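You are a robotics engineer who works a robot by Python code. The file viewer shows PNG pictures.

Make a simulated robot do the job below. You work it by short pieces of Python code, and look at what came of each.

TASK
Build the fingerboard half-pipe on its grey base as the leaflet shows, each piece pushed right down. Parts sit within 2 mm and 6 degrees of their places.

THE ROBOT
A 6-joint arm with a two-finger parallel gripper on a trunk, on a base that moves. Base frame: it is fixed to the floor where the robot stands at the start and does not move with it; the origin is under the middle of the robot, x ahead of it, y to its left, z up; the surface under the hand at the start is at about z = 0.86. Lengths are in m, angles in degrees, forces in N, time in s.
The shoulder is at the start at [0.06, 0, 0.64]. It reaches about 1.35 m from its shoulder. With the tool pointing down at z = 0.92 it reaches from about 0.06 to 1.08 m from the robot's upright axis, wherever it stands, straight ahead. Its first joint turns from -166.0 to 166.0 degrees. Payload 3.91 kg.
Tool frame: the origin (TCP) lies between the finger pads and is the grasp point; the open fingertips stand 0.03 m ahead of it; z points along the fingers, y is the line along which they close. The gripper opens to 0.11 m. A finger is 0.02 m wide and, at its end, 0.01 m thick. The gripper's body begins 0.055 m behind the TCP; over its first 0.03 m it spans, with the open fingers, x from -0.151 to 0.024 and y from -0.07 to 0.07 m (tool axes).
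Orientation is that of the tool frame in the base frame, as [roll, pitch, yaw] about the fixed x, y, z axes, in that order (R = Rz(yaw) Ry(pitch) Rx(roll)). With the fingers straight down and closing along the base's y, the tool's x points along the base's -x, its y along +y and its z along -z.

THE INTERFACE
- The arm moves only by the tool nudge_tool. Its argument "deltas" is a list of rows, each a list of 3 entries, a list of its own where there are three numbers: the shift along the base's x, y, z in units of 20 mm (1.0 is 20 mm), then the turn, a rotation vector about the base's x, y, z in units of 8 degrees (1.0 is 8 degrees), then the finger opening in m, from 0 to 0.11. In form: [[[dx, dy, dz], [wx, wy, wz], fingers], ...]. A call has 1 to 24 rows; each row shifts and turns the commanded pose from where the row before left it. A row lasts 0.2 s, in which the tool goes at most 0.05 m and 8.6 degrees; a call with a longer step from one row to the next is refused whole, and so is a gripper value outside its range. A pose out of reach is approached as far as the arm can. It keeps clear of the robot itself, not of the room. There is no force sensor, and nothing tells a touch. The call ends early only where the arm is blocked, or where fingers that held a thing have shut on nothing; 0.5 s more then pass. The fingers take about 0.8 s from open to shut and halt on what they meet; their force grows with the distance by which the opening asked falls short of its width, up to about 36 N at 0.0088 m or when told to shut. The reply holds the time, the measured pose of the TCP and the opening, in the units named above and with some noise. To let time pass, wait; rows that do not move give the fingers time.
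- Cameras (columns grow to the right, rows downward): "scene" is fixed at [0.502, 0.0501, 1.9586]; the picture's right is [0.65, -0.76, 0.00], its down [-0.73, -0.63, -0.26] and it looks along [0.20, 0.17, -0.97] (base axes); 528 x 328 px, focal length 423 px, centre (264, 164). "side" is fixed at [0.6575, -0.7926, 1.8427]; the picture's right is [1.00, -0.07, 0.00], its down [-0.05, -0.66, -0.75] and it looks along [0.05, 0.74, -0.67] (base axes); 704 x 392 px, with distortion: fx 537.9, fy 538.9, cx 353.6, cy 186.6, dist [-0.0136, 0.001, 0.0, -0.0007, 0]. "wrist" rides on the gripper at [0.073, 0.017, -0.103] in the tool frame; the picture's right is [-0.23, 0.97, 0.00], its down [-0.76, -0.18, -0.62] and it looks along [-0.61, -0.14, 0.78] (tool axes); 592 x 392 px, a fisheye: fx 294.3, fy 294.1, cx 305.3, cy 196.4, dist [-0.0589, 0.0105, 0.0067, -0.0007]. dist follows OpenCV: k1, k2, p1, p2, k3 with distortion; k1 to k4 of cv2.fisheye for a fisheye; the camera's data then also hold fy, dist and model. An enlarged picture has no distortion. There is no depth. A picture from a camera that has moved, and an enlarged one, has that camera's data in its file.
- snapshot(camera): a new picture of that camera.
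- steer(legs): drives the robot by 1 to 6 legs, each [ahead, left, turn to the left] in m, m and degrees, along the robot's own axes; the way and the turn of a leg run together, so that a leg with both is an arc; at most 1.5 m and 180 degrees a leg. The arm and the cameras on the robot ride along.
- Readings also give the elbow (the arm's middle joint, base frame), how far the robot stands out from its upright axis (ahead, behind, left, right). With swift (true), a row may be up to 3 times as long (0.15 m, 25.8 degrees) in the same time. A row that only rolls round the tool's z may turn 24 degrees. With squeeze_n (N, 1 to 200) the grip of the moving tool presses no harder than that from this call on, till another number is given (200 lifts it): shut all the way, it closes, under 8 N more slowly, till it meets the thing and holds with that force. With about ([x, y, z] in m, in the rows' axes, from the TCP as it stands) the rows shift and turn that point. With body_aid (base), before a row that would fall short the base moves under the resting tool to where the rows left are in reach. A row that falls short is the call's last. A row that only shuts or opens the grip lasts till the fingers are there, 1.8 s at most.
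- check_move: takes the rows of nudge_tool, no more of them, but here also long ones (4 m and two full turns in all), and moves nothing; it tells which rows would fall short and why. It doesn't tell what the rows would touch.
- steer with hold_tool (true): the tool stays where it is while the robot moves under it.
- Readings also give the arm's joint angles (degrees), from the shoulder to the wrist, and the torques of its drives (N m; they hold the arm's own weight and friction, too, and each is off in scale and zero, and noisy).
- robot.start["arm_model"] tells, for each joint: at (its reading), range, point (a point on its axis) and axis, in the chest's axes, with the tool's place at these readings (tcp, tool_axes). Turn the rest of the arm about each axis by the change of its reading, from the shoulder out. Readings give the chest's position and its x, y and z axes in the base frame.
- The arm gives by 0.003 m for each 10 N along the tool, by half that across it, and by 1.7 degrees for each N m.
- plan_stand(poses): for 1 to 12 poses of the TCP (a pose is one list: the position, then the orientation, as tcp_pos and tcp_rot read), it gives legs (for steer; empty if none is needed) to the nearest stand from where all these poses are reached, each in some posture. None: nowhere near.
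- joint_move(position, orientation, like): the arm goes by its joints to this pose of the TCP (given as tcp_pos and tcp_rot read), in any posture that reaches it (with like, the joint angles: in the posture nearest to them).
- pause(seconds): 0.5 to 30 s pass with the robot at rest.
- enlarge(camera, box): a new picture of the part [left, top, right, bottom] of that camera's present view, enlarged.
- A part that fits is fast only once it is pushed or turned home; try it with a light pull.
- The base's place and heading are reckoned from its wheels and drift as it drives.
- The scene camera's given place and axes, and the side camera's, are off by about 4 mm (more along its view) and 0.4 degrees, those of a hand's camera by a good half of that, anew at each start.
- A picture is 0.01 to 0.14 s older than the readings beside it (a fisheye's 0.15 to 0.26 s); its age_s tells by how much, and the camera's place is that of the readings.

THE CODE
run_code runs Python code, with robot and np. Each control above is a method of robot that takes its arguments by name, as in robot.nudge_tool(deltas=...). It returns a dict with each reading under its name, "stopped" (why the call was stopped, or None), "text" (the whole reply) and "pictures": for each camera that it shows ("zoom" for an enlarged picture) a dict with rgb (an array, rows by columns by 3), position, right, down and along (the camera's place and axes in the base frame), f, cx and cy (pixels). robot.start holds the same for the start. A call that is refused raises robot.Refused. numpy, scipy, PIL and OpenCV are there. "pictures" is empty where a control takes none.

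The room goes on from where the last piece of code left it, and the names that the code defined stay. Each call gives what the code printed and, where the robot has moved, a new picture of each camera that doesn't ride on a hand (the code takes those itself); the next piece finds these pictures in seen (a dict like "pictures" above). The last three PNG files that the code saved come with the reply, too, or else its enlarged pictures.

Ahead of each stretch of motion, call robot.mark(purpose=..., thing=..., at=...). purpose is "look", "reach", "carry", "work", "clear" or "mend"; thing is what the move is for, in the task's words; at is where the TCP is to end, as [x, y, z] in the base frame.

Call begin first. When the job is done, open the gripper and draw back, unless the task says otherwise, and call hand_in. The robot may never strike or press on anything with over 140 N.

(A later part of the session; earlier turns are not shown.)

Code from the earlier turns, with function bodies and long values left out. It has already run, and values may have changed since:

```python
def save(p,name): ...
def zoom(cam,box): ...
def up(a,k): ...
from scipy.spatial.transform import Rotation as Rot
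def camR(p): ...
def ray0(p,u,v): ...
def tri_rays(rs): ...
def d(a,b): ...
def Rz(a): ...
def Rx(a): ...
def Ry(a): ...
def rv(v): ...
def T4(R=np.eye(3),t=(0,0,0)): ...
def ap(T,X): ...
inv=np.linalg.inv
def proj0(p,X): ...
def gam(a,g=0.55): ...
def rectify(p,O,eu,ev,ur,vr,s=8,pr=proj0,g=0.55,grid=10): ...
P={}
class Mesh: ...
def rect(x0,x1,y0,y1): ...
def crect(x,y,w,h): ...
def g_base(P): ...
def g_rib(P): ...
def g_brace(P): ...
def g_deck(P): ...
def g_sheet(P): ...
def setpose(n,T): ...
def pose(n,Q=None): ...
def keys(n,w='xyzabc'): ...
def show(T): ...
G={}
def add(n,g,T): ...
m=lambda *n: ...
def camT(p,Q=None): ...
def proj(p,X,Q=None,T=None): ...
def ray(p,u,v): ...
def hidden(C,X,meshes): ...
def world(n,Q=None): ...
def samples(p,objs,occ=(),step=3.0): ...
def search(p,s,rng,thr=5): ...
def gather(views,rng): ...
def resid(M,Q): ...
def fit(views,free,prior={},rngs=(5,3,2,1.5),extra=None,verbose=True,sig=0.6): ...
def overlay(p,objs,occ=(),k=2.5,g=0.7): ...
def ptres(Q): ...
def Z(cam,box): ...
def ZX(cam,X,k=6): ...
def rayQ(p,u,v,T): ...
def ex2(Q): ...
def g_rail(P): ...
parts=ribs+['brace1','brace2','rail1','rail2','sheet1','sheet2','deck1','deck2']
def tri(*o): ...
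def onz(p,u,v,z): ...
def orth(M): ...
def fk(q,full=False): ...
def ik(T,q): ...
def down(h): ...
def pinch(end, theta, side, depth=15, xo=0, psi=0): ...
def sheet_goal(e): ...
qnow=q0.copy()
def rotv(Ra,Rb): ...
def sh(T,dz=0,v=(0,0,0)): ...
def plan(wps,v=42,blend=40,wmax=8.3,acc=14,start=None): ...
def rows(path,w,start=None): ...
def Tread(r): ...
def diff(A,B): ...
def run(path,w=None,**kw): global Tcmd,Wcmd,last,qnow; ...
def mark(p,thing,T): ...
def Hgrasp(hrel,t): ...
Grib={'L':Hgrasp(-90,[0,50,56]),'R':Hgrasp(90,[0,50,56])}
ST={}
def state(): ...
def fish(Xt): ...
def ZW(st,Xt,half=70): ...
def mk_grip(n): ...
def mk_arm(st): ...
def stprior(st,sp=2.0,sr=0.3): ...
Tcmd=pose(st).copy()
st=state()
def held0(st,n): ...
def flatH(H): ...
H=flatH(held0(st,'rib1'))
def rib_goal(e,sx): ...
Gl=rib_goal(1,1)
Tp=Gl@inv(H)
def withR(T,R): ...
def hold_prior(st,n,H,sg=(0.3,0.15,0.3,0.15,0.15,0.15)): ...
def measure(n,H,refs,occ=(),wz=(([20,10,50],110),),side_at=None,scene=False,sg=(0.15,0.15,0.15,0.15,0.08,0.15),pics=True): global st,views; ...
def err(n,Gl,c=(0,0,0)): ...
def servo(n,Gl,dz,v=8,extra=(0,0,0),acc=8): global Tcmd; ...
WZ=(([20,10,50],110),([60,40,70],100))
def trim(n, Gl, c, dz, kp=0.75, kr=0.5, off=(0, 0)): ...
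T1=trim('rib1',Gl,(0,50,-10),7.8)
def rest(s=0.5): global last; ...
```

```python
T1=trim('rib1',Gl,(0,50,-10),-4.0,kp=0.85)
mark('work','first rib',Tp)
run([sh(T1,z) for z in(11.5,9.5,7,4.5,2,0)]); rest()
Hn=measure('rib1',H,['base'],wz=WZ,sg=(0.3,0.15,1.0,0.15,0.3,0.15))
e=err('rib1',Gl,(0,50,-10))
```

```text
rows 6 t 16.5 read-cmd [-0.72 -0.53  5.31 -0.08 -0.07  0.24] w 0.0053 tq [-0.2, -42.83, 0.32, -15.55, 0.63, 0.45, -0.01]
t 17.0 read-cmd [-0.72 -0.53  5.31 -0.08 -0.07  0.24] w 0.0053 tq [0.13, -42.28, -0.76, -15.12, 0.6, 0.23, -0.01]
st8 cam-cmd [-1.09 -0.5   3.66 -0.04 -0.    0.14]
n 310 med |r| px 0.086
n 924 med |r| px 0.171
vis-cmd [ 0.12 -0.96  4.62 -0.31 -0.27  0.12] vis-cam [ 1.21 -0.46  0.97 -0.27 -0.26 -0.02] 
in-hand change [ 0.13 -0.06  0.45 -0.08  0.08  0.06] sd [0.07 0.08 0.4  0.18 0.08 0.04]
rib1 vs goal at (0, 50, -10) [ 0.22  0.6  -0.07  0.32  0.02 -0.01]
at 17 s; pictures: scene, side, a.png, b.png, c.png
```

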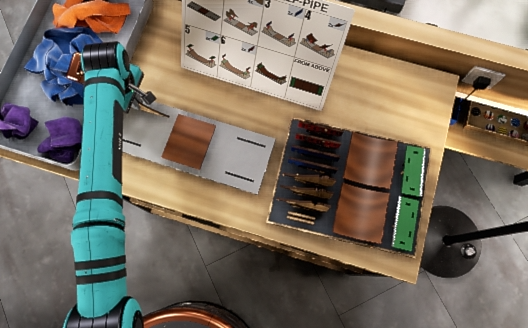

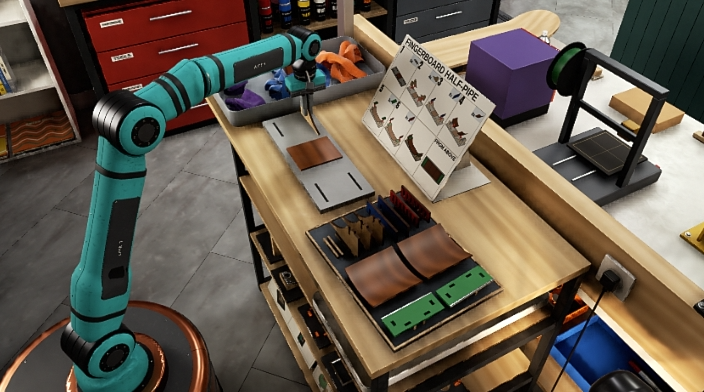

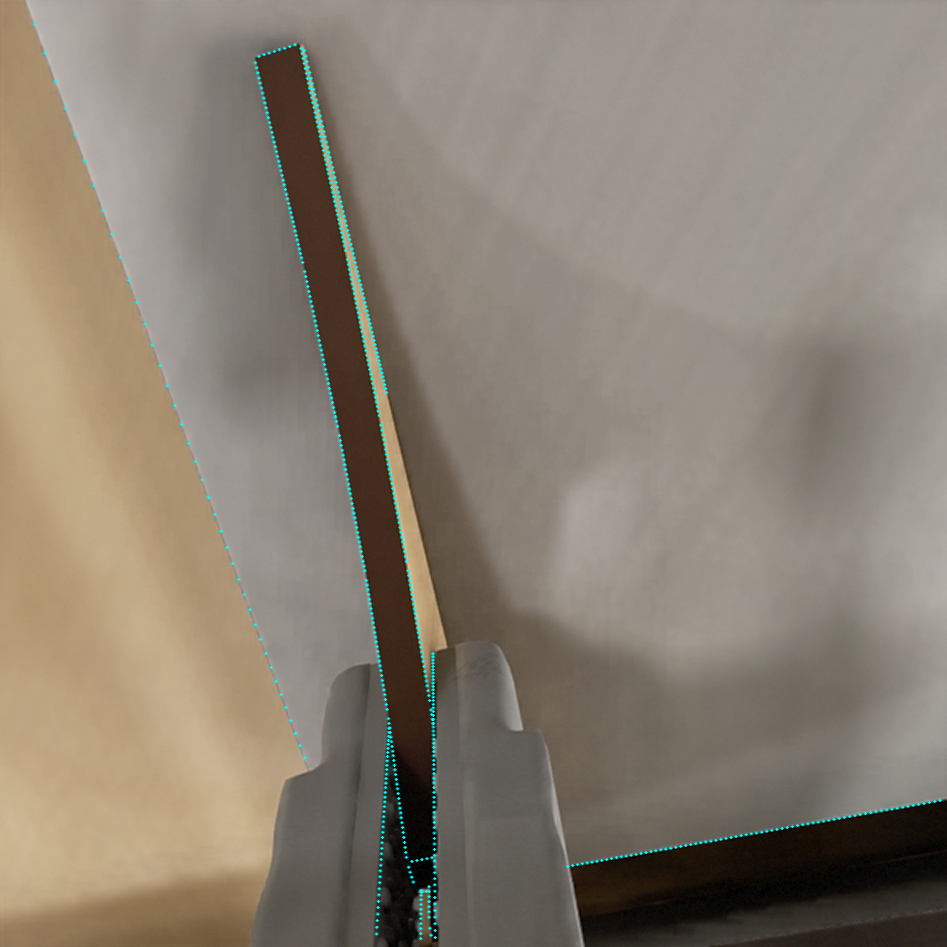

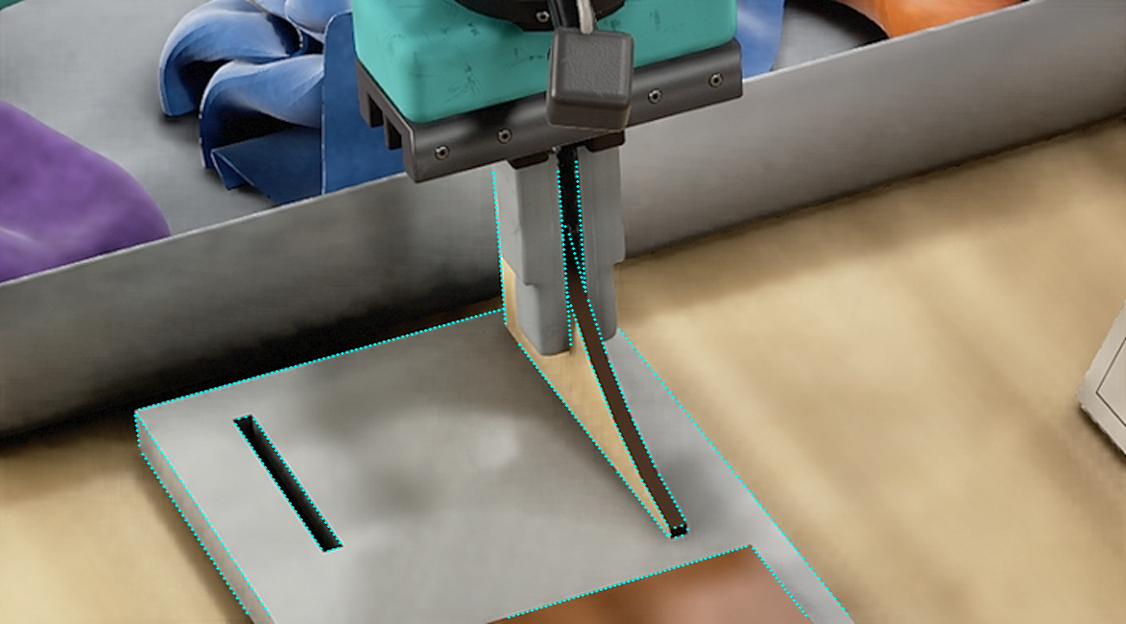

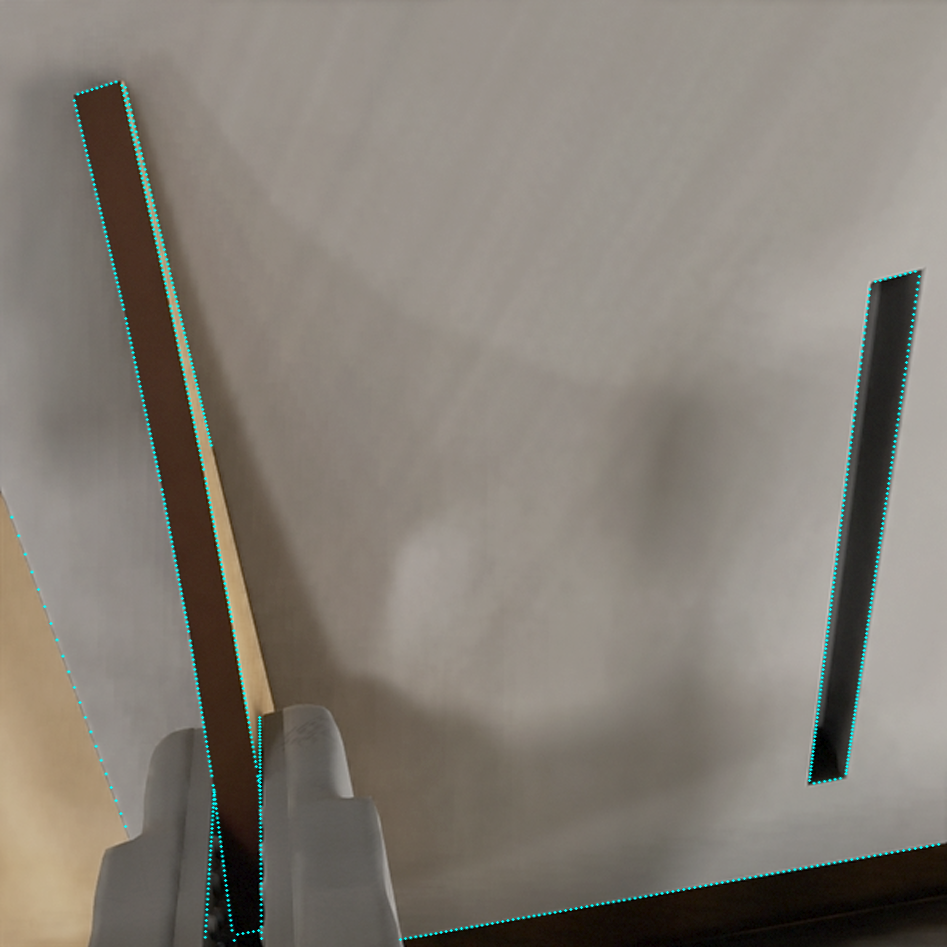

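```python
Tseat=sh(Tcmd,4.0)
run([sh(Tseat,z) for z in(-6,-8.5,-8.5)])
run([sh(Tseat,z) for z in(-5,-1,1.5)]); rest()
Hn=measure('rib1',H,['base'],wz=WZ,sg=(0.3,0.15,1.0,0.15,0.3,0.15),pics=False); save(up(views[2][0]['rgb'],1.5),'a.png')
e=err('rib1',Gl,(0,50,-10))
```

```text
rows 3 t 17.7 read-cmd [-0.82 -0.53  9.71 -0.05 -0.16  0.24] w 0.0053 tq [-0.13, -34.89, -0.08, -9.92, 0.72, 0.48, 0.01]
rows 3 t 18.7 read-cmd [-0.22  0.37 -0.39  0.15  0.14  0.04] w 0.0053 tq [0.69, -50.34, -0.36, -19.44, 0.68, 0.22, -0.06]
t 19.2 read-cmd [-0.32  0.27  0.01  0.19  0.05  0.04] w 0.0053 tq [-0.67, -50.81, -0.46, -20.28, 0.55, 0.29, 0.03]
st9 cam-cmd [ 0.92 -0.04 -0.4   0.05  0.13  0.1 ]
n 368 med |r| px 0.083
n 993 med |r| px 0.158
vis-cmd [ 0.4  -0.7   0.23 -0.15 -0.12  0.12] vis-cam [-0.52 -0.66  0.63 -0.2  -0.25  0.02] 
in-hand change [ 0.16 -0.07  0.54 -0.11  0.04  0.04] sd [0.07 0.07 0.36 0.17 0.08 0.04]
rib1 vs goal at (0, 50, -10) [-0.04  0.24  0.94  0.08 -0.09  0.01]
at 19 s; pictures: scene, side, a.png
```

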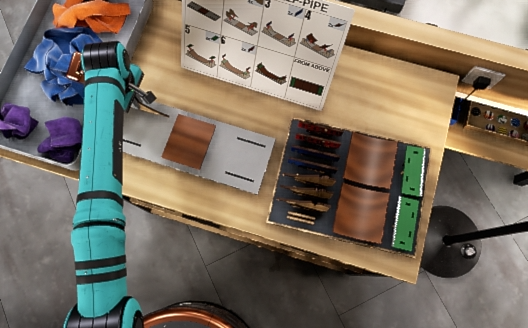

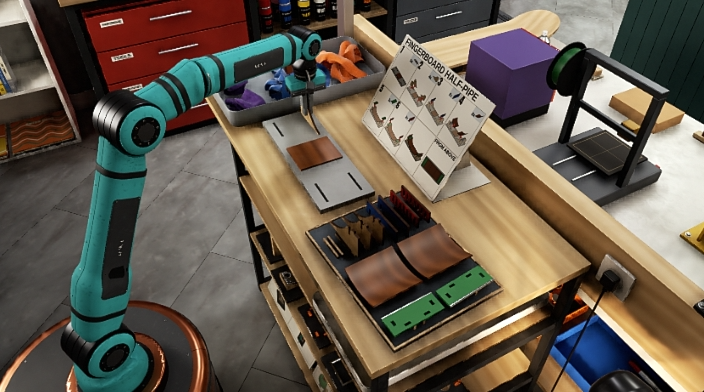

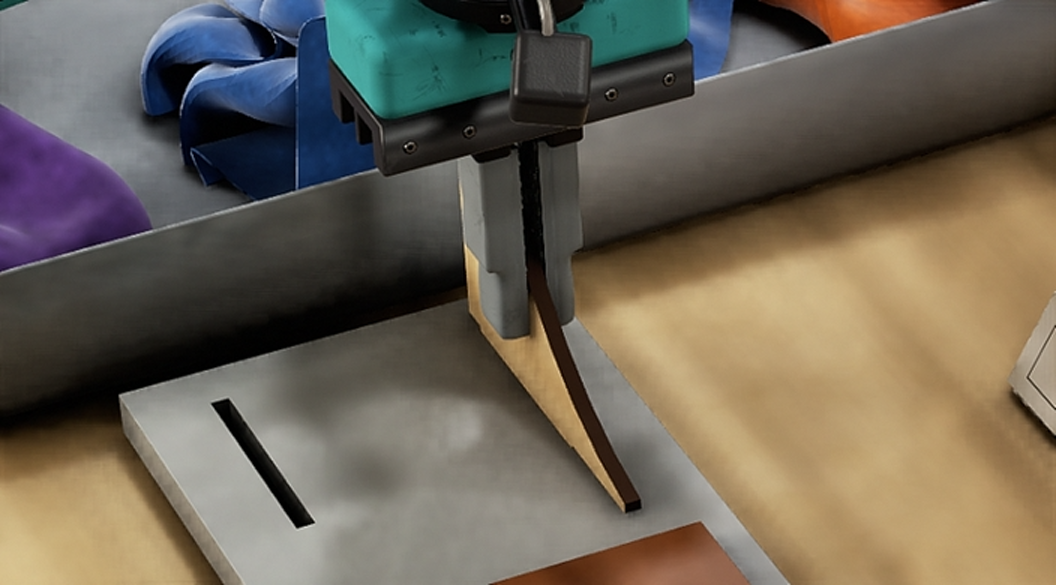

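```python
run([sh(Tseat,z) for z in(5,9,11,11,9.5,7,3,-1,-5,-9,-13,-13)]); rest()
Hn=measure('rib1',H,['base'],wz=WZ,sg=(0.3,0.15,1.0,0.15,0.3,0.15),pics=False); e=err('rib1',Gl,(0,50,-10)); ia=views[2][0]; wa=views[1][0]
run([sh(Tseat,z) for z in(-8,-3,0,0.9)]); rest()
Hn=measure('rib1',H,['base'],wz=WZ,sg=(0.3,0.15,1.0,0.15,0.3,0.15),pics=False); e=err('rib1',Gl,(0,50,-10)); ib=views[2][0]
save(np.hstack([up(ia['rgb'][150:370,280:460],4),up(ib['rgb'][150:370,280:460],4)]),'a.png')
```

```text
rows 12 t 21.6 read-cmd [-0.62 -0.23 14.31  0.16 -0.4   0.14] w 0.0053 tq [0.7, -26.34, -1.07, -4.56, 0.84, 0.7, -0.05]
t 22.1 read-cmd [-0.42 -0.23 14.21  0.09 -0.21  0.14] w 0.0053 tq [1.06, -26.49, -0.25, -4.33, 0.73, 0.58, -0.15]
st10 cam-cmd [-1.2   0.98 13.17  0.17 -0.28  0.14]
n 309 med |r| px 0.097
n 924 med |r| px 0.18
vis-cmd [-0.44 -0.68 13.51 -0.06 -0.53  0.1 ] vis-cam [ 0.77 -1.66  0.34 -0.24 -0.25 -0.04] 
in-hand change [ 0.21 -0.08  0.64 -0.07  0.17  0.02] sd [0.08 0.07 0.4  0.18 0.08 0.04]
rib1 vs goal at (0, 50, -10) [ 0.2   0.13 -0.37  0.29  0.36  0.01]
rows 4 t 23.0 read-cmd [-0.82  1.17  0.41  0.03  0.42  0.14] w 0.0053 tq [-0.8, -48.84, -0.48, -18.51, 0.45, 0.15, -0.01]
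t 23.5 read-cmd [-0.92  1.27  0.41  0.1   0.01  0.14] w 0.0053 tq [-0.12, -51.16, 0.17, -20.28, 0.64, 0.28, 0.0]
st11 cam-cmd [-0.6   1.37  0.22  0.13  0.19  0.26]
n 368 med |r| px 0.083
n 953 med |r| px 0.15
vis-cmd [ 0.25 -0.06 -0.35 -0.19 -0.11  0.15] vis-cam [ 0.85 -1.43 -0.56 -0.32 -0.3  -0.12] 
in-hand change [ 0.23 -0.1   1.02 -0.14  0.19 -0.01] sd [0.08 0.08 0.39 0.19 0.09 0.04]
rib1 vs goal at (0, 50, -10) [-0.13 -0.18 -0.71  0.27 -0.14  0.08]
at 24 s; pictures: scene, side, a.png
```

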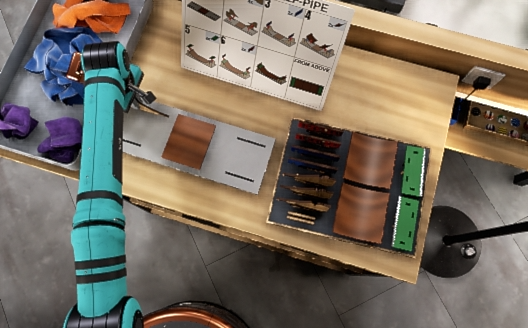

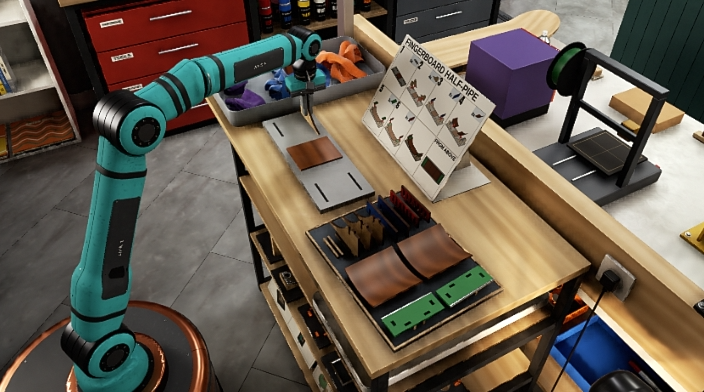

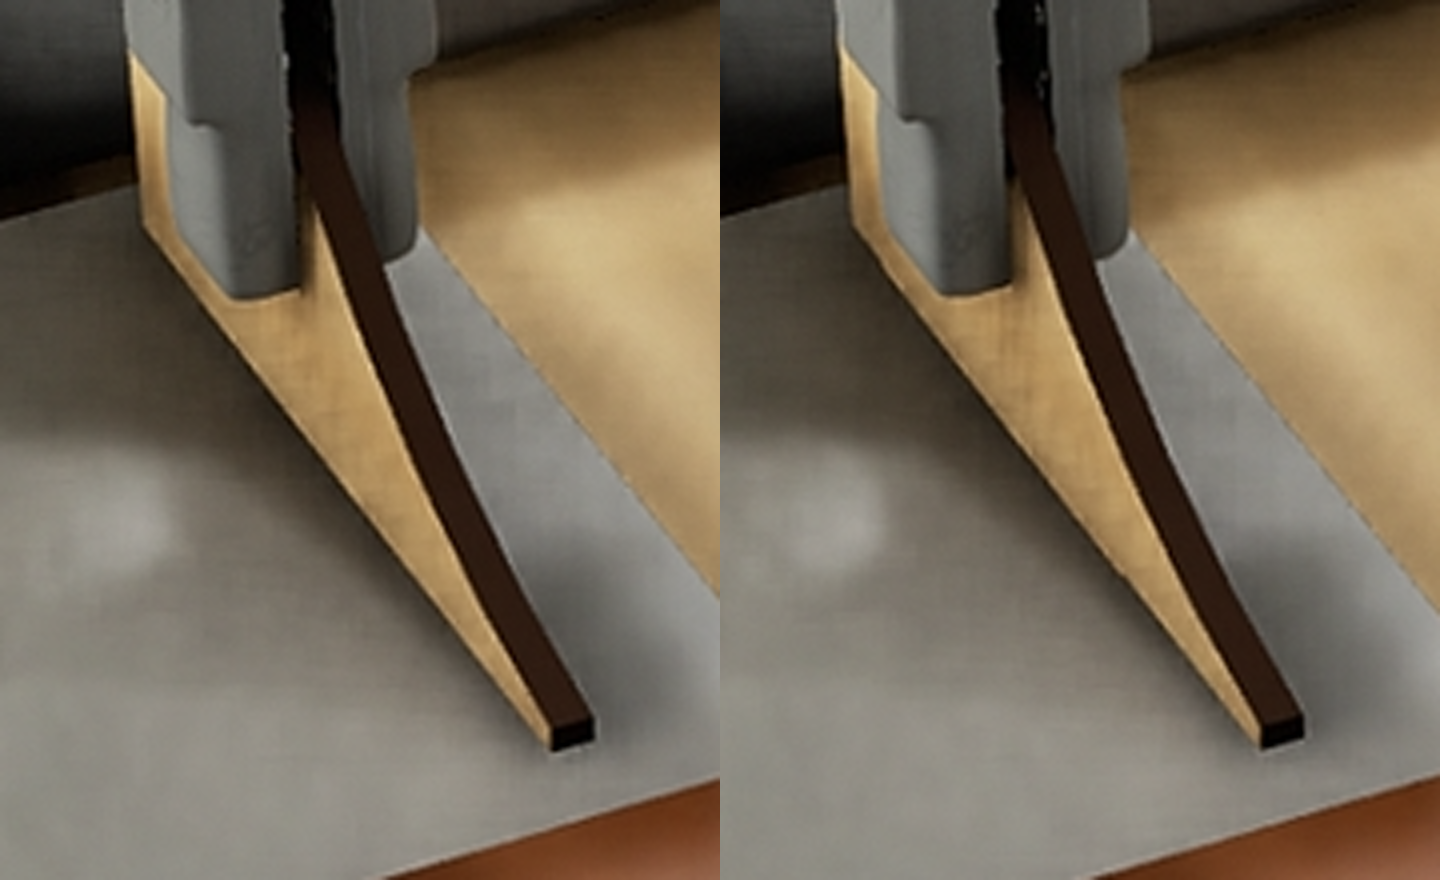

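```python
def boxpts(b,s=6):
    ax=[np.linspace(b[2*i],b[2*i+1],max(2,int(abs(b[2*i+1]-b[2*i])/s)+1)) for i in range(3)]
    X=np.stack(np.meshgrid(*ax,indexing='ij'),-1); mk=np.ones(X.shape[:3],bool); mk[1:-1,1:-1,1:-1]=False; return X[mk]
def handpts(w):
    w=w/2; f=np.vstack([boxpts(b,3) for s in(-1,1) for b in((-10,10,s*w,s*(w+10),5,30),(-10,10,s*w,s*(w+14),-40,5),(-12,12,s*w,s*(w+16),-55,-40))])
    b=np.vstack([boxpts(b) for b in((-23.5,23.5,-55,55,-75,-53),(-26,26,-55,55,-120,-73),(-42,42,-42,42,-170,-115),(-153,-85,-38,38,-150,-55),(-55,-24,-25,25,-115,-62),(-100,-30,-18,18,-180,-145),(62,104,0,38,-140,-92))])
    u=np.random.default_rng(0).normal(size=(500,3)); u=u/np.linalg.norm(u,axis=1)[:,None]*62+[0,0,-205]
    return {'fingers':f,'body':b,'wrist':u}
def sdpoly(q,L):
    a=np.array(L,float); b=np.roll(a,-1,0); e=b-a; t=np.clip(((q[:,None]-a)*e).sum(-1)/(e*e).sum(-1),0,1); dd=np.linalg.norm(q[:,None]-a-t[...,None]*e,axis=-1).min(1)
    dy=np.where(np.abs(e[:,1])<1e-12,1e-12,e[:,1]); x=q[:,:1];y=q[:,1:]
    ins=((((a[:,1]>y)!=(b[:,1]>y))&(x<e[:,0]*(y-a[:,1])/dy+a[:,0])).sum(1))%2==1
    return np.where(ins,-dd,dd)
def sdcomb(*ds): D=np.stack(ds,-1); return np.linalg.norm(np.maximum(D,0),axis=-1)+np.minimum(D.max(-1),0)
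def sdbox(X,b): b=np.array(b,float).reshape(3,2); return sdcomb(*(np.abs(X-b.mean(1))-(b[:,1]-b[:,0])/2).T)
def sdpart(n,X):
    X=ap(inv(pose(n)),X); V=G[n](P).V; bb=np.stack([V.min(0),V.max(0)],1); dd=sdbox(X,bb)
    if n[:4]=='deck': return sdbox(X,(-65,65,0,51.4,-6,0.5))
    k=dd<dd.min()+40
    if dd.min()<30: dd[k]=sdcomb(sdpoly(X[k,1:],V[:len(V)//2,1:]),np.abs(X[k,0])-bb[0,1])
    return dd
TS1=pose('sheet1'); TB=pose('base'); TLf=TB@T4(Ry(30),[200,0,-12])
FIX={'base':(TB,(-80,80,-220,220,-16,0)),'flat':(TB,(-65,65,-54.7,54.7,0,6)),'table':(TB,(-170,450,-760,500,-50,-16)),'bin':(TB,(-160,400,238,480,-16,46)),'cloth':(TB,(-140,380,270,460,-16,70)),'leaflet':(TLf,(-2,10,-320,103,0,305)),'tray':(TS1,(-78,222,-160,231,-17,-11)),'rimR':(TS1,(-78,222,-160,-154,-17,-7)),'racks':(TS1,(-55,202,111,182,-11,-2.5))}
def partpts(n):
    mm=G[n](P); return np.vstack([np.linspace(mm.V[a],mm.V[b],max(2,int(np.linalg.norm(mm.V[a]-mm.V[b])/4))) for f in mm.F for L in f for a,b in zip(L,L[1:]+L[:1])])
def check(path,w,held=None,H=None,skip=(),lim=12,start=None):
    w=np.broadcast_to(w,len(path)); res={}; q=qnow; Q=[]; Tl=Tcmd if start is None else start
    hp=partpts(held) if held else None
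    for i,(T,wi) in enumerate(zip(path,w)):
        q=ik(T,q); Q.append(q); pts=handpts(max(wi,4))
        if held: pts['held']=ap(H,hp)
        for Tm in(T4(rv(rotv(Tl[:3,:3],T[:3,:3])/2)@Tl[:3,:3],(Tl[:3,3]+T[:3,3])/2),T):
            for k,X in pts.items():
                X=ap(Tm,X)
                for o in list(FIX)+[n for n in parts if n!=held and n not in skip]:
                    dd=(sdbox(ap(inv(FIX[o][0]),X),FIX[o][1]) if o in FIX else sdpart(o,X)).min()
                    if dd<lim: res.setdefault((k,o),{}); res[k,o][i]=round(float(min(dd,res[k,o].get(i,99))),1)
        Tl=T
    Q=np.array(Q); print(len(path),'rows; joints',np.round(Q.min(0)),np.round(Q.max(0)))
    for k,v in res.items(): print('  ',k,v)
    return res
run([sh(Tseat,-1),sh(Tseat,-2)])
setpose('rib1',Gl)
mark('clear','first rib',sh(Tseat,60))
run([Tcmd.copy()],20)
Tg=pose('rib2')@Grib['L']
pa=plan([sh(Tcmd,20),sh(Tcmd,100),sh(Tg,105),sh(Tg,30),Tg],v=[25,40,48,35,20],blend=[5,40,38,5],wmax=13.5)
check(pa,20);
```

```text
rows 2 t 24.2 read-cmd [-1.32  0.97  3.31  0.14 -0.08  0.04] w 0.0053 tq [-0.06, -45.79, -0.43, -16.55, 0.7, 0.46, -0.07]
rows 1 t 24.9 read-cmd [ 0.78  0.87  0.91 -0.03  0.06  0.14] w 0.0205 tq [-0.06, -50.42, -0.47, -19.84, 0.62, 0.25, 0.07]
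22 rows; joints [-48.   5.   0.  68.   0.  76. -67.] [-7. 22.  0. 98.  0. 91. 70.]
   ('fingers', 'rib1') {0: 6.9, 1: 6.9, 2: 8.7}
   ('fingers', 'rib2') {19: 6.9, 20: 6.9, 21: 6.9}
   ('fingers', 'rib3') {19: 11.0, 20: 7.0, 21: 7.0}
at 25 s; pictures: scene, side
```

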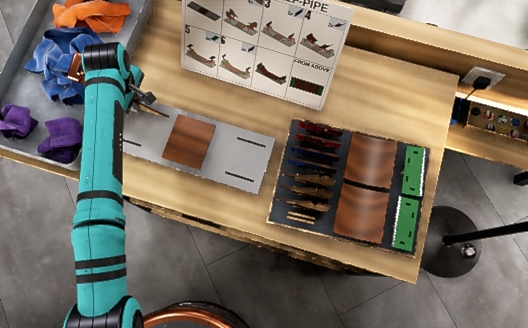

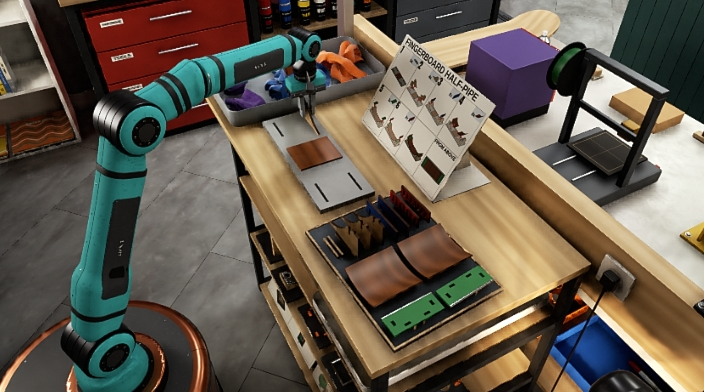

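```python
def locate(refs,occ=(),wz=(([20,10,50],110),),pic=None):
    global st,ws
    st=state(); P[st+'.w']+=1; setpose(st,Tcmd); ws=[ZW(st,*a) for a in wz]
    fit([(p,list(refs),[st]+list(occ)) for p in ws],keys(st),stprior(st,1.5,0.2),rngs=(7,5,3,2,1.5))
    print('vis-cmd',diff(Tcmd,pose(st)),'vis-cam',diff(ST[st]['T'],pose(st))); ST[st]['vis']=pose(st)
    if pic: save(overlay(ws[0],[st]+list(refs)+list(occ),k=1.6),pic)
    return diff(Tcmd,pose(st))
def seat(n,Gl,occ=(),free='xyzabc',pics=('b.png','c.png'),prior={},rngs=(4,3,2,1.5),c=(0,0,0)):
    cc=world(n)[0].mean(0); fx=[ZX('side',cc),ZX('scene',cc)]; oc=[o for o in ['base']+parts if o!=n]+list(occ)
    fit([(p,[n],oc) for p in fx],keys(n,free),prior,rngs=rngs); e=err(n,Gl,c)
    for p,f in zip(fx,pics): save(overlay(p,[n],oc,k=1.6 if p['cam']=='side' else 2),f)
    return fx
pa=plan([sh(Tcmd,20),sh(Tcmd,100),sh(Tg,100),sh(Tg,58)],v=[25,40,48,30],blend=[5,40,38],wmax=13)
mark('reach','second rib',Tg)
run(pa,20,swift=True)
e=locate([n for n in parts if n!='rib1'],wz=(([0,0,60],110),))
assert np.abs(e[:3]).max()<3
pa=plan([Tg],v=22,acc=10); run(pa+[Tg,Tg],[20]*len(pa)+[20,0])
locate([n for n in parts if n not in('rib1','rib2')],['rib2'],pic='a.png')
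H=flatH(held0(st,'rib2'))
seat('rib1',rib_goal(1,1),[st]);
```

```text
rows 21 t 30.1 read-cmd [-0.96 -0.89  2.31  0.05 -0.09  0.02] w 0.0205 tq [-0.62, -32.74, -0.23, -19.72, 0.17, 0.23, 0.09]
st12 cam-cmd [-1.27 -0.04  0.42  0.08 -0.03  0.  ]
n 860 med |r| px 0.138
vis-cmd [-1.5  -1.07  0.97  0.06 -0.07  0.02] vis-cam [-0.23 -1.03  0.54 -0.02 -0.04  0.02]
rows 7 t 31.9 read-cmd [-0.16  0.21  0.91  0.09 -0.18  0.02] w 0.0055 tq [-0.14, -34.03, -0.59, -18.53, 0.24, 0.76, 0.0]
st13 cam-cmd [-2.57 -1.42  0.87 -0.08 -0.19  0.02]
n 573 med |r| px 0.143
vis-cmd [-0.79 -0.39  0.28  0.03 -0.13  0.04] vis-cam [ 1.78  1.02 -0.6   0.11  0.06  0.02]
part in tool [ -49.99    0.72   56.3  -179.97   -0.13   90.04]
n 492 med |r| px 0.187
rib1 vs goal at (0, 0, 0) [ 0.18 -0.52 -0.07 -0.04  0.03  0.02]
at 32 s; pictures: scene, side, a.png, b.png, c.png
```

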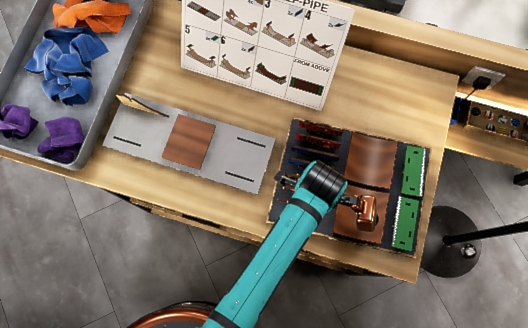

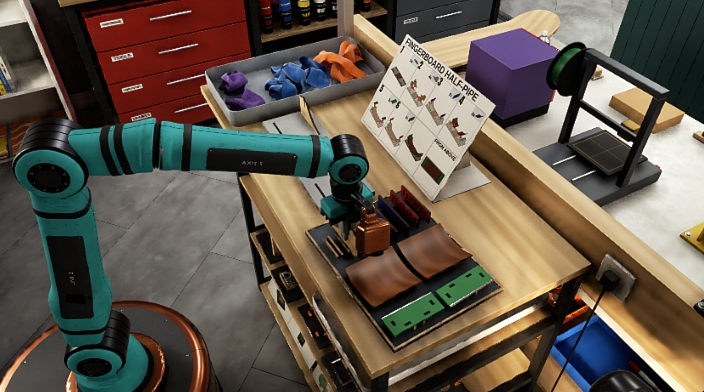

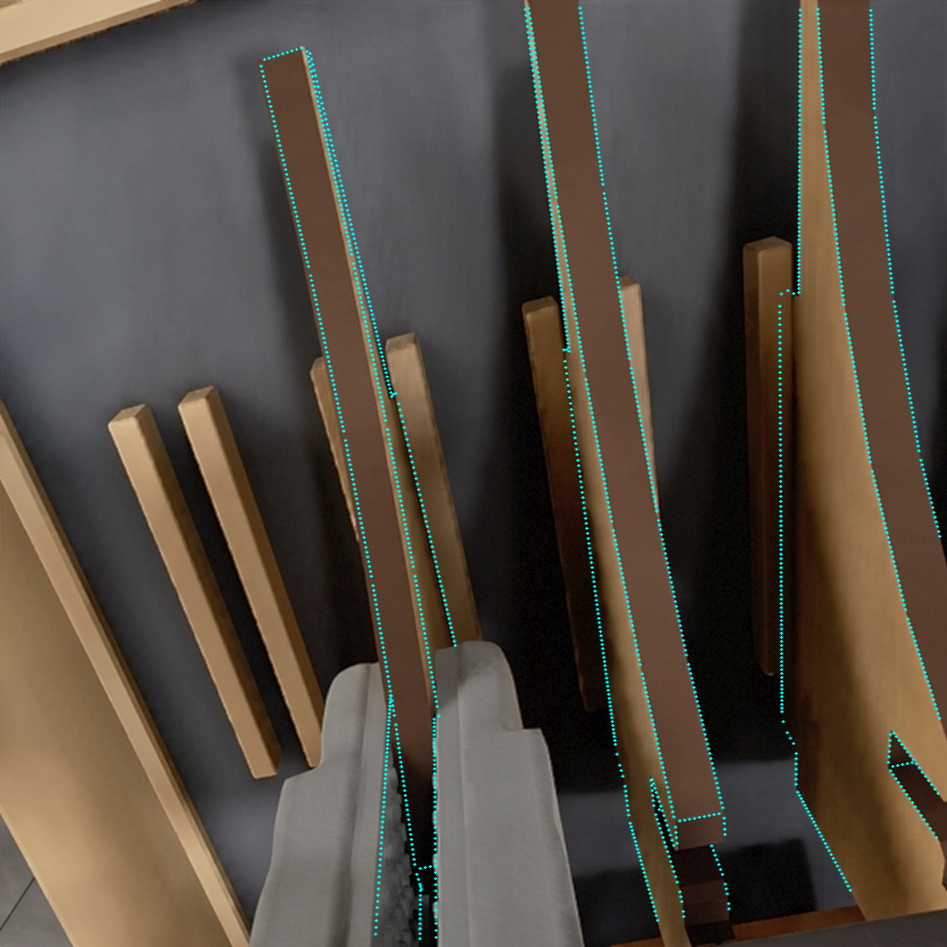

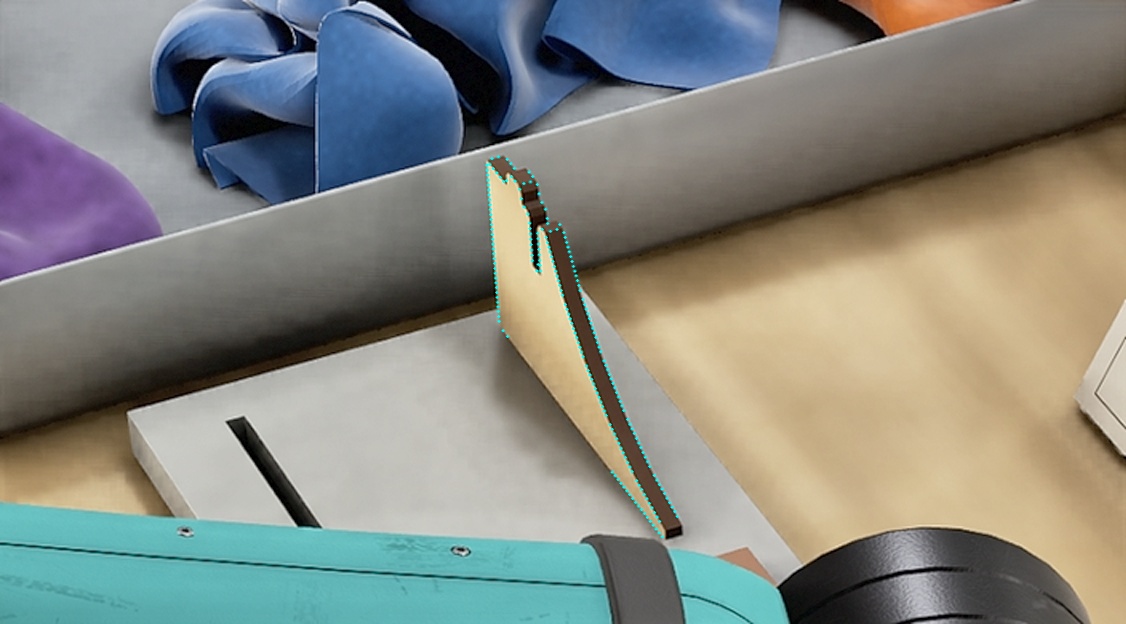

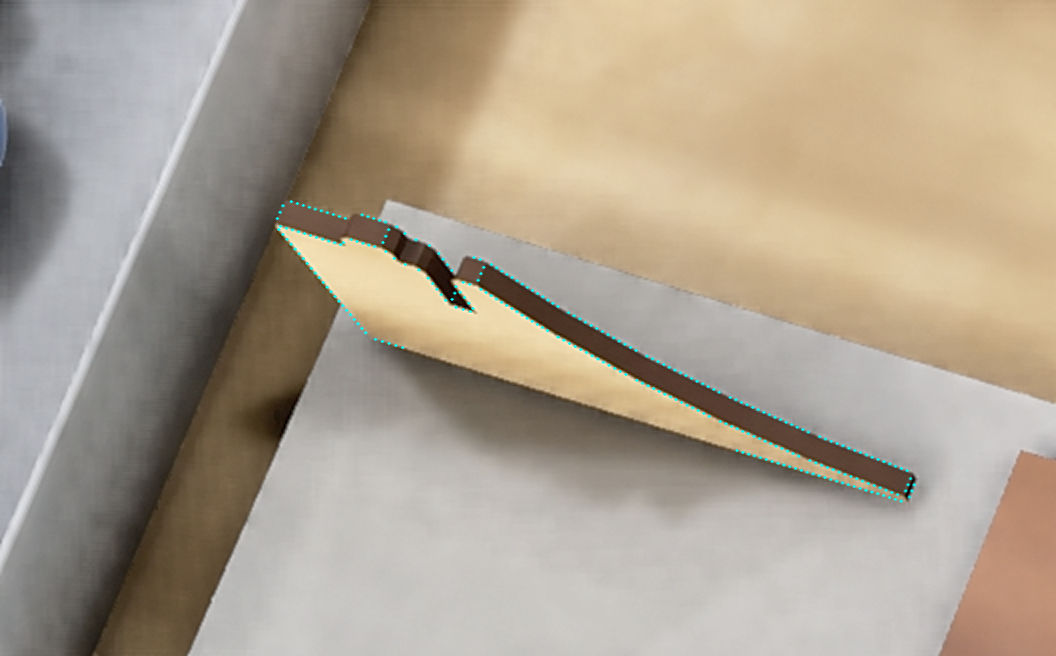

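```python
Gl=rib_goal(1,-1); Tp=Gl@inv(H); Th=sh(Tp,14,(-0.3,0.5,0))
pa=plan([sh(Tcmd,30),sh(Tcmd,130),sh(Th,75),Th],v=[20,40,45,20],blend=[5,40,32],wmax=13.5)
res=check(pa,0,'rib2',H)
assert min(min(v.values()) for k,v in res.items() if k[1] not in('racks','tray'))>3
mark('carry','second rib',Tp)
run(pa,0,swift=True); rest()
Hn=measure('rib2',H,['base','rib1'],wz=(([20,10,50],110),([40,-50,60],100)))
e=err('rib2',Gl,(0,50,-10))
```

```text
24 rows; joints [-51.   3.   0.  82.   0.  77. -63.] [-7. 13.  0. 98.  0. 89. 70.]
   ('held', 'table') {0: 10.0}
   ('held', 'tray') {0: 3.2}
   ('held', 'racks') {0: -3.3, 1: 7.0}
   ('held', 'base') {22: 10.8, 23: 4.2}
rows 24 t 37.9 read-cmd [ 1.06 -1.16  2.43 -0.01  0.21  0.07] w 0.0055 tq [0.16, -41.02, -0.42, -19.06, 0.55, 0.28, -0.05]
t 38.4 read-cmd [ 1.06 -1.06  2.33 -0.01  0.21  0.07] w 0.0055 tq [-0.32, -41.11, -0.46, -19.05, 0.51, 0.32, 0.06]
st14 cam-cmd [-0.52 -0.92  0.42 -0.02  0.34 -0.06]
n 478 med |r| px 0.215
n 1079 med |r| px 0.209
vis-cmd [-0.28 -0.65  0.29  0.14  0.5  -0.02] vis-cam [ 0.24  0.27 -0.13  0.16  0.17  0.04] 
in-hand change [ 0.26 -0.05  0.48 -0.03 -0.02  0.03] sd [0.05 0.05 0.15 0.08 0.05 0.03]
rib2 vs goal at (0, 50, -10) [ 1.04 -0.24 13.82 -0.35 -0.44 -0.06]
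at 38 s; pictures: scene, side, a.png, b.png, c.png
```

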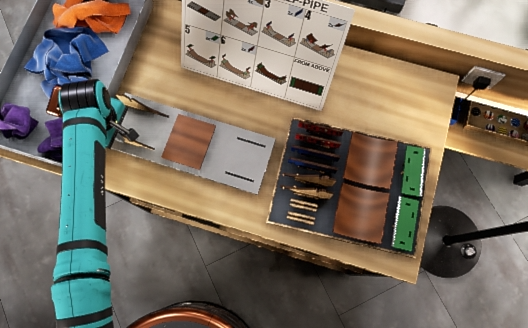

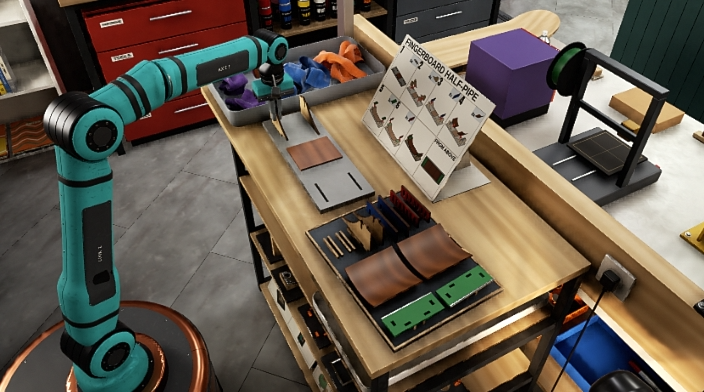

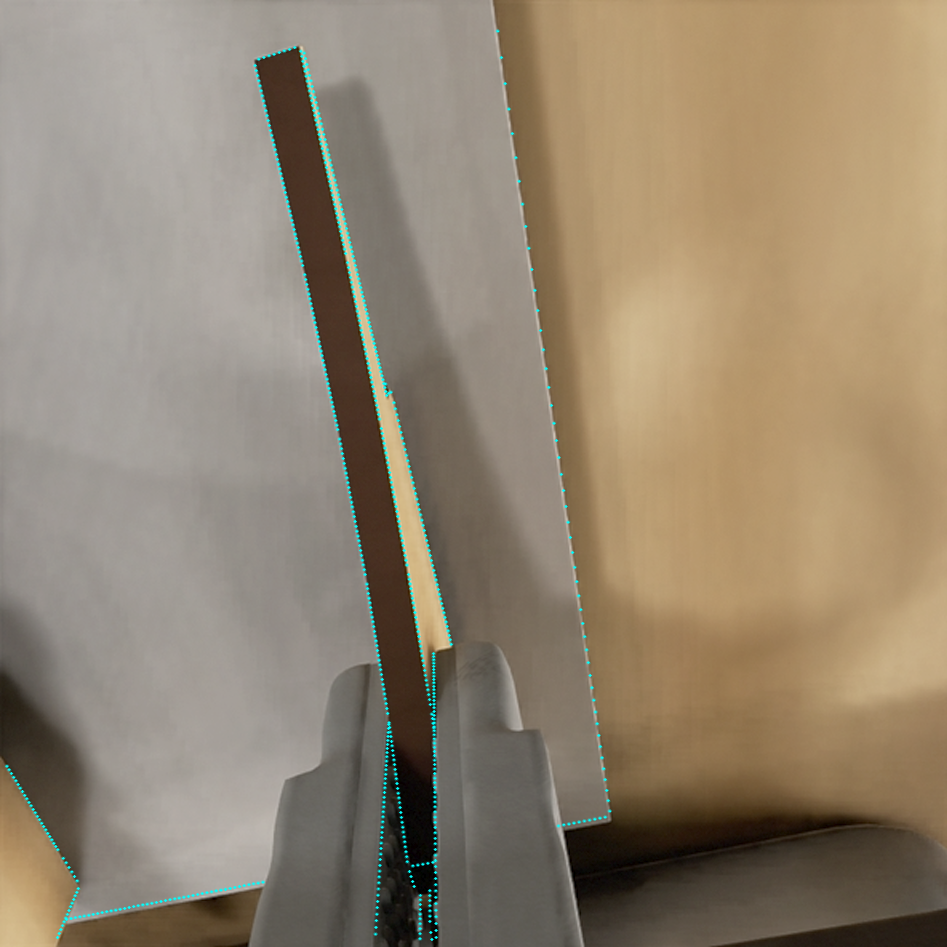

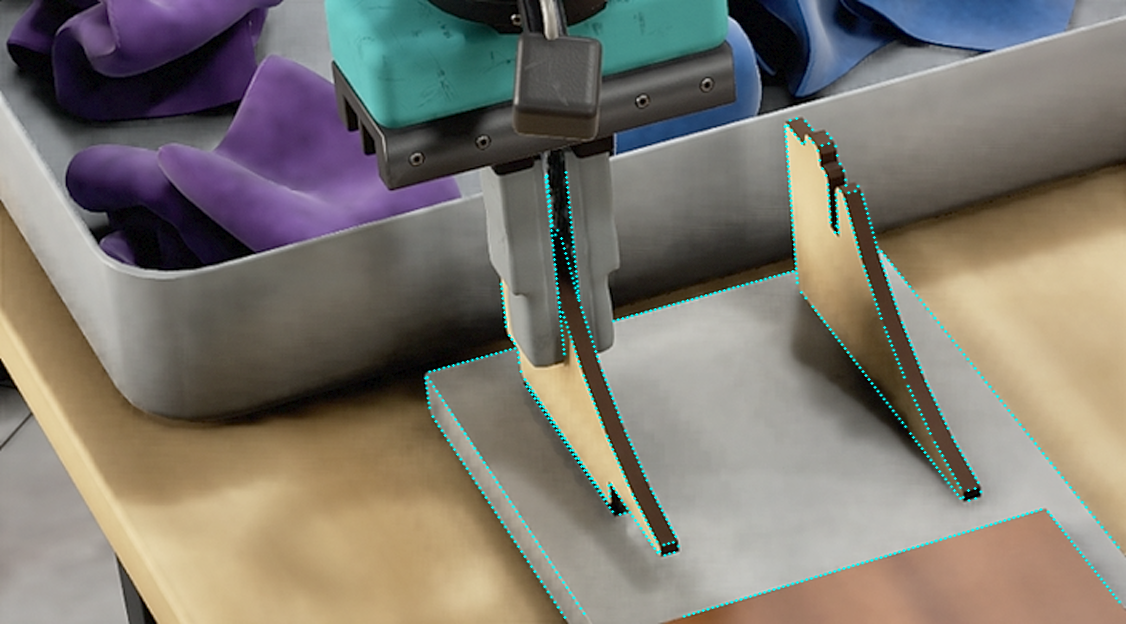

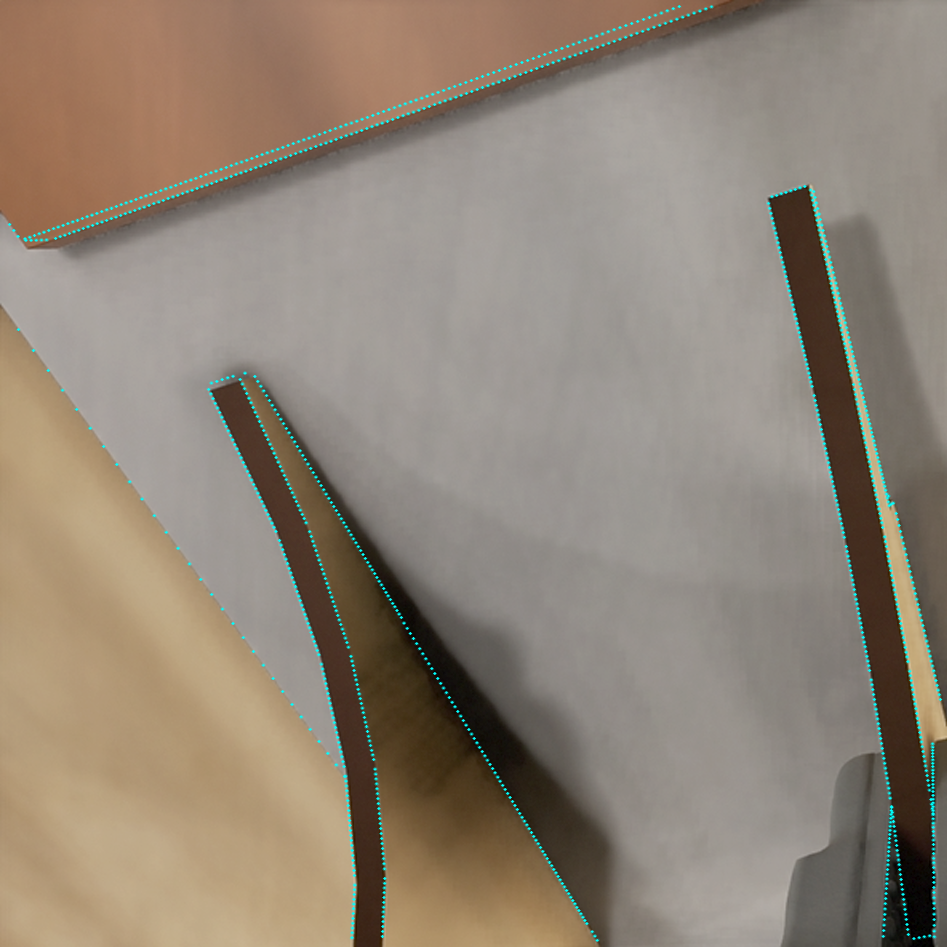

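```python
def score(views):
    tot=0;N=0
    for p,objs,occ in views:
        for n,s in samples(p,objs,occ,p.get('step',3.0)).items():
            ok,y,w=search(p,s,1.5*p.get('rs',1)); r=((y-s['x'])*s['n']).sum(1); tot+=(ok*np.exp(-r**2/2/0.5**2)).sum(); N+=len(r)
    return tot/max(N,1)
def multi(st,vs,T0,starts=((0,0.25),(0,0),(0,0.5),(0.25,0.35),(-0.15,0.15))):
    best=None; sc=[]
    for a,b in starts:
        setpose(st,T0@T4(rv([a,b,0]))); fit(vs,keys(st),stprior(st,1.5,0.3),rngs=(5,3,2,1.5),verbose=False); s=score(vs); sc.append(round(s,2))
        if best is None or s>best[0]: best=(s,pose(st))
    setpose(st,best[1]); print('scores',np.array(sc))
def solve(st,n,H,ws,fx,refs,occ,sg,T0,pics):
    global views
    setpose(st,T0); setpose(n,T0@H); arm=mk_arm(st)
    multi(st,[(p,refs,[st,n]+occ) for p in ws],T0)
    setpose(n,pose(st)@H)
    views=[(p,refs+[n],[st]+occ) for p in ws]+[(p,[n],refs+occ+[st,arm]) for p in fx]
    sd=fit(views,keys(st)+keys(n),stprior(st,1.5,0.3),rngs=(2.5,2,1.5,1.2),extra=hold_prior(st,n,H,sg))
    print('vis-cmd',diff(Tcmd,pose(st)),'vis-cam',diff(ST[st]['T'],pose(st)),'\nin-hand change',np.round(hold_prior(st,n,H,np.ones(6))(P),2),'sd',np.round([sd[k] for k in keys(n)],2),'score',np.round([score([v]) for v in views],2))
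    ST[st].update(vis=pose(st),views=views)
    if pics:
        for p,f in zip(ws[:1]+fx+ws[1:],('a.png','b.png','c.png')): save(overlay(p,[st,n]+refs,occ+([arm] if p['cam']!='wrist' else []),k=1.6 if p['cam']!='scene' else 2),f)
    else: save(fx[0]['rgb'],'a.png')
    return inv(pose(st))@pose(n)
def measure(n,H,refs,occ=(),wz=(([20,10,50],110),),side_at=None,scene=False,sg=(0.2,0.15,0.3,0.15,0.1,0.15),pics=True):
    global st,ws,fx
    st=state(); P[st+'.w']+=1; T0=Tcmd if np.linalg.norm(diff(Tcmd,ST[st]['T'])[:3])<3.5 else ST[st]['T']; setpose(n,T0@H)
    ws=[ZW(st,*a) for a in wz]; c=world(n)[0].mean(0) if side_at is None else side_at
    fx=[ZX('side',c)]+([ZX('scene',c)] if scene else [])
    return solve(st,n,H,ws,fx,list(refs),list(occ),sg,T0,pics)
def locate(refs,occ=(),wz=(([20,10,50],110),),pic=None):
    global st,ws
    st=state(); P[st+'.w']+=1; setpose(st,Tcmd); ws=[ZW(st,*a) for a in wz]
    vs=[(p,list(refs),[st]+list(occ)) for p in ws]; multi(st,vs,Tcmd)
    print('vis-cmd',diff(Tcmd,pose(st)),'vis-cam',diff(ST[st]['T'],pose(st))); ST[st].update(vis=pose(st),views=vs)
    if pic: save(overlay(ws[0],[st]+list(refs)+list(occ),k=1.6),pic)
    return diff(Tcmd,pose(st))
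vv=views
Hn=solve(st,'rib2',H,[vv[0][0],vv[1][0]],[vv[2][0]],['base','rib1'],[],(0.2,0.15,0.3,0.15,0.1,0.15),Tcmd,True)
e=err('rib2',Gl,(0,50,-10))
```

```text
scores [0.56 0.56 0.7  0.7  0.56]
n 1209 med |r| px 0.2
vis-cmd [-0.15 -1.43 -0.18 -0.02  0.33 -0.02] vis-cam [ 0.36 -0.51 -0.6  -0.   -0.01  0.04] 
in-hand change [ 0.19 -0.03  0.12 -0.01  0.04  0.06] sd [0.05 0.05 0.17 0.09 0.05 0.03] score [0.82 0.75 0.88]
rib2 vs goal at (0, 50, -10) [ 1.13  0.78 13.7  -0.06 -0.32 -0.08]
at 38 s; pictures: a.png, b.png, c.png
```

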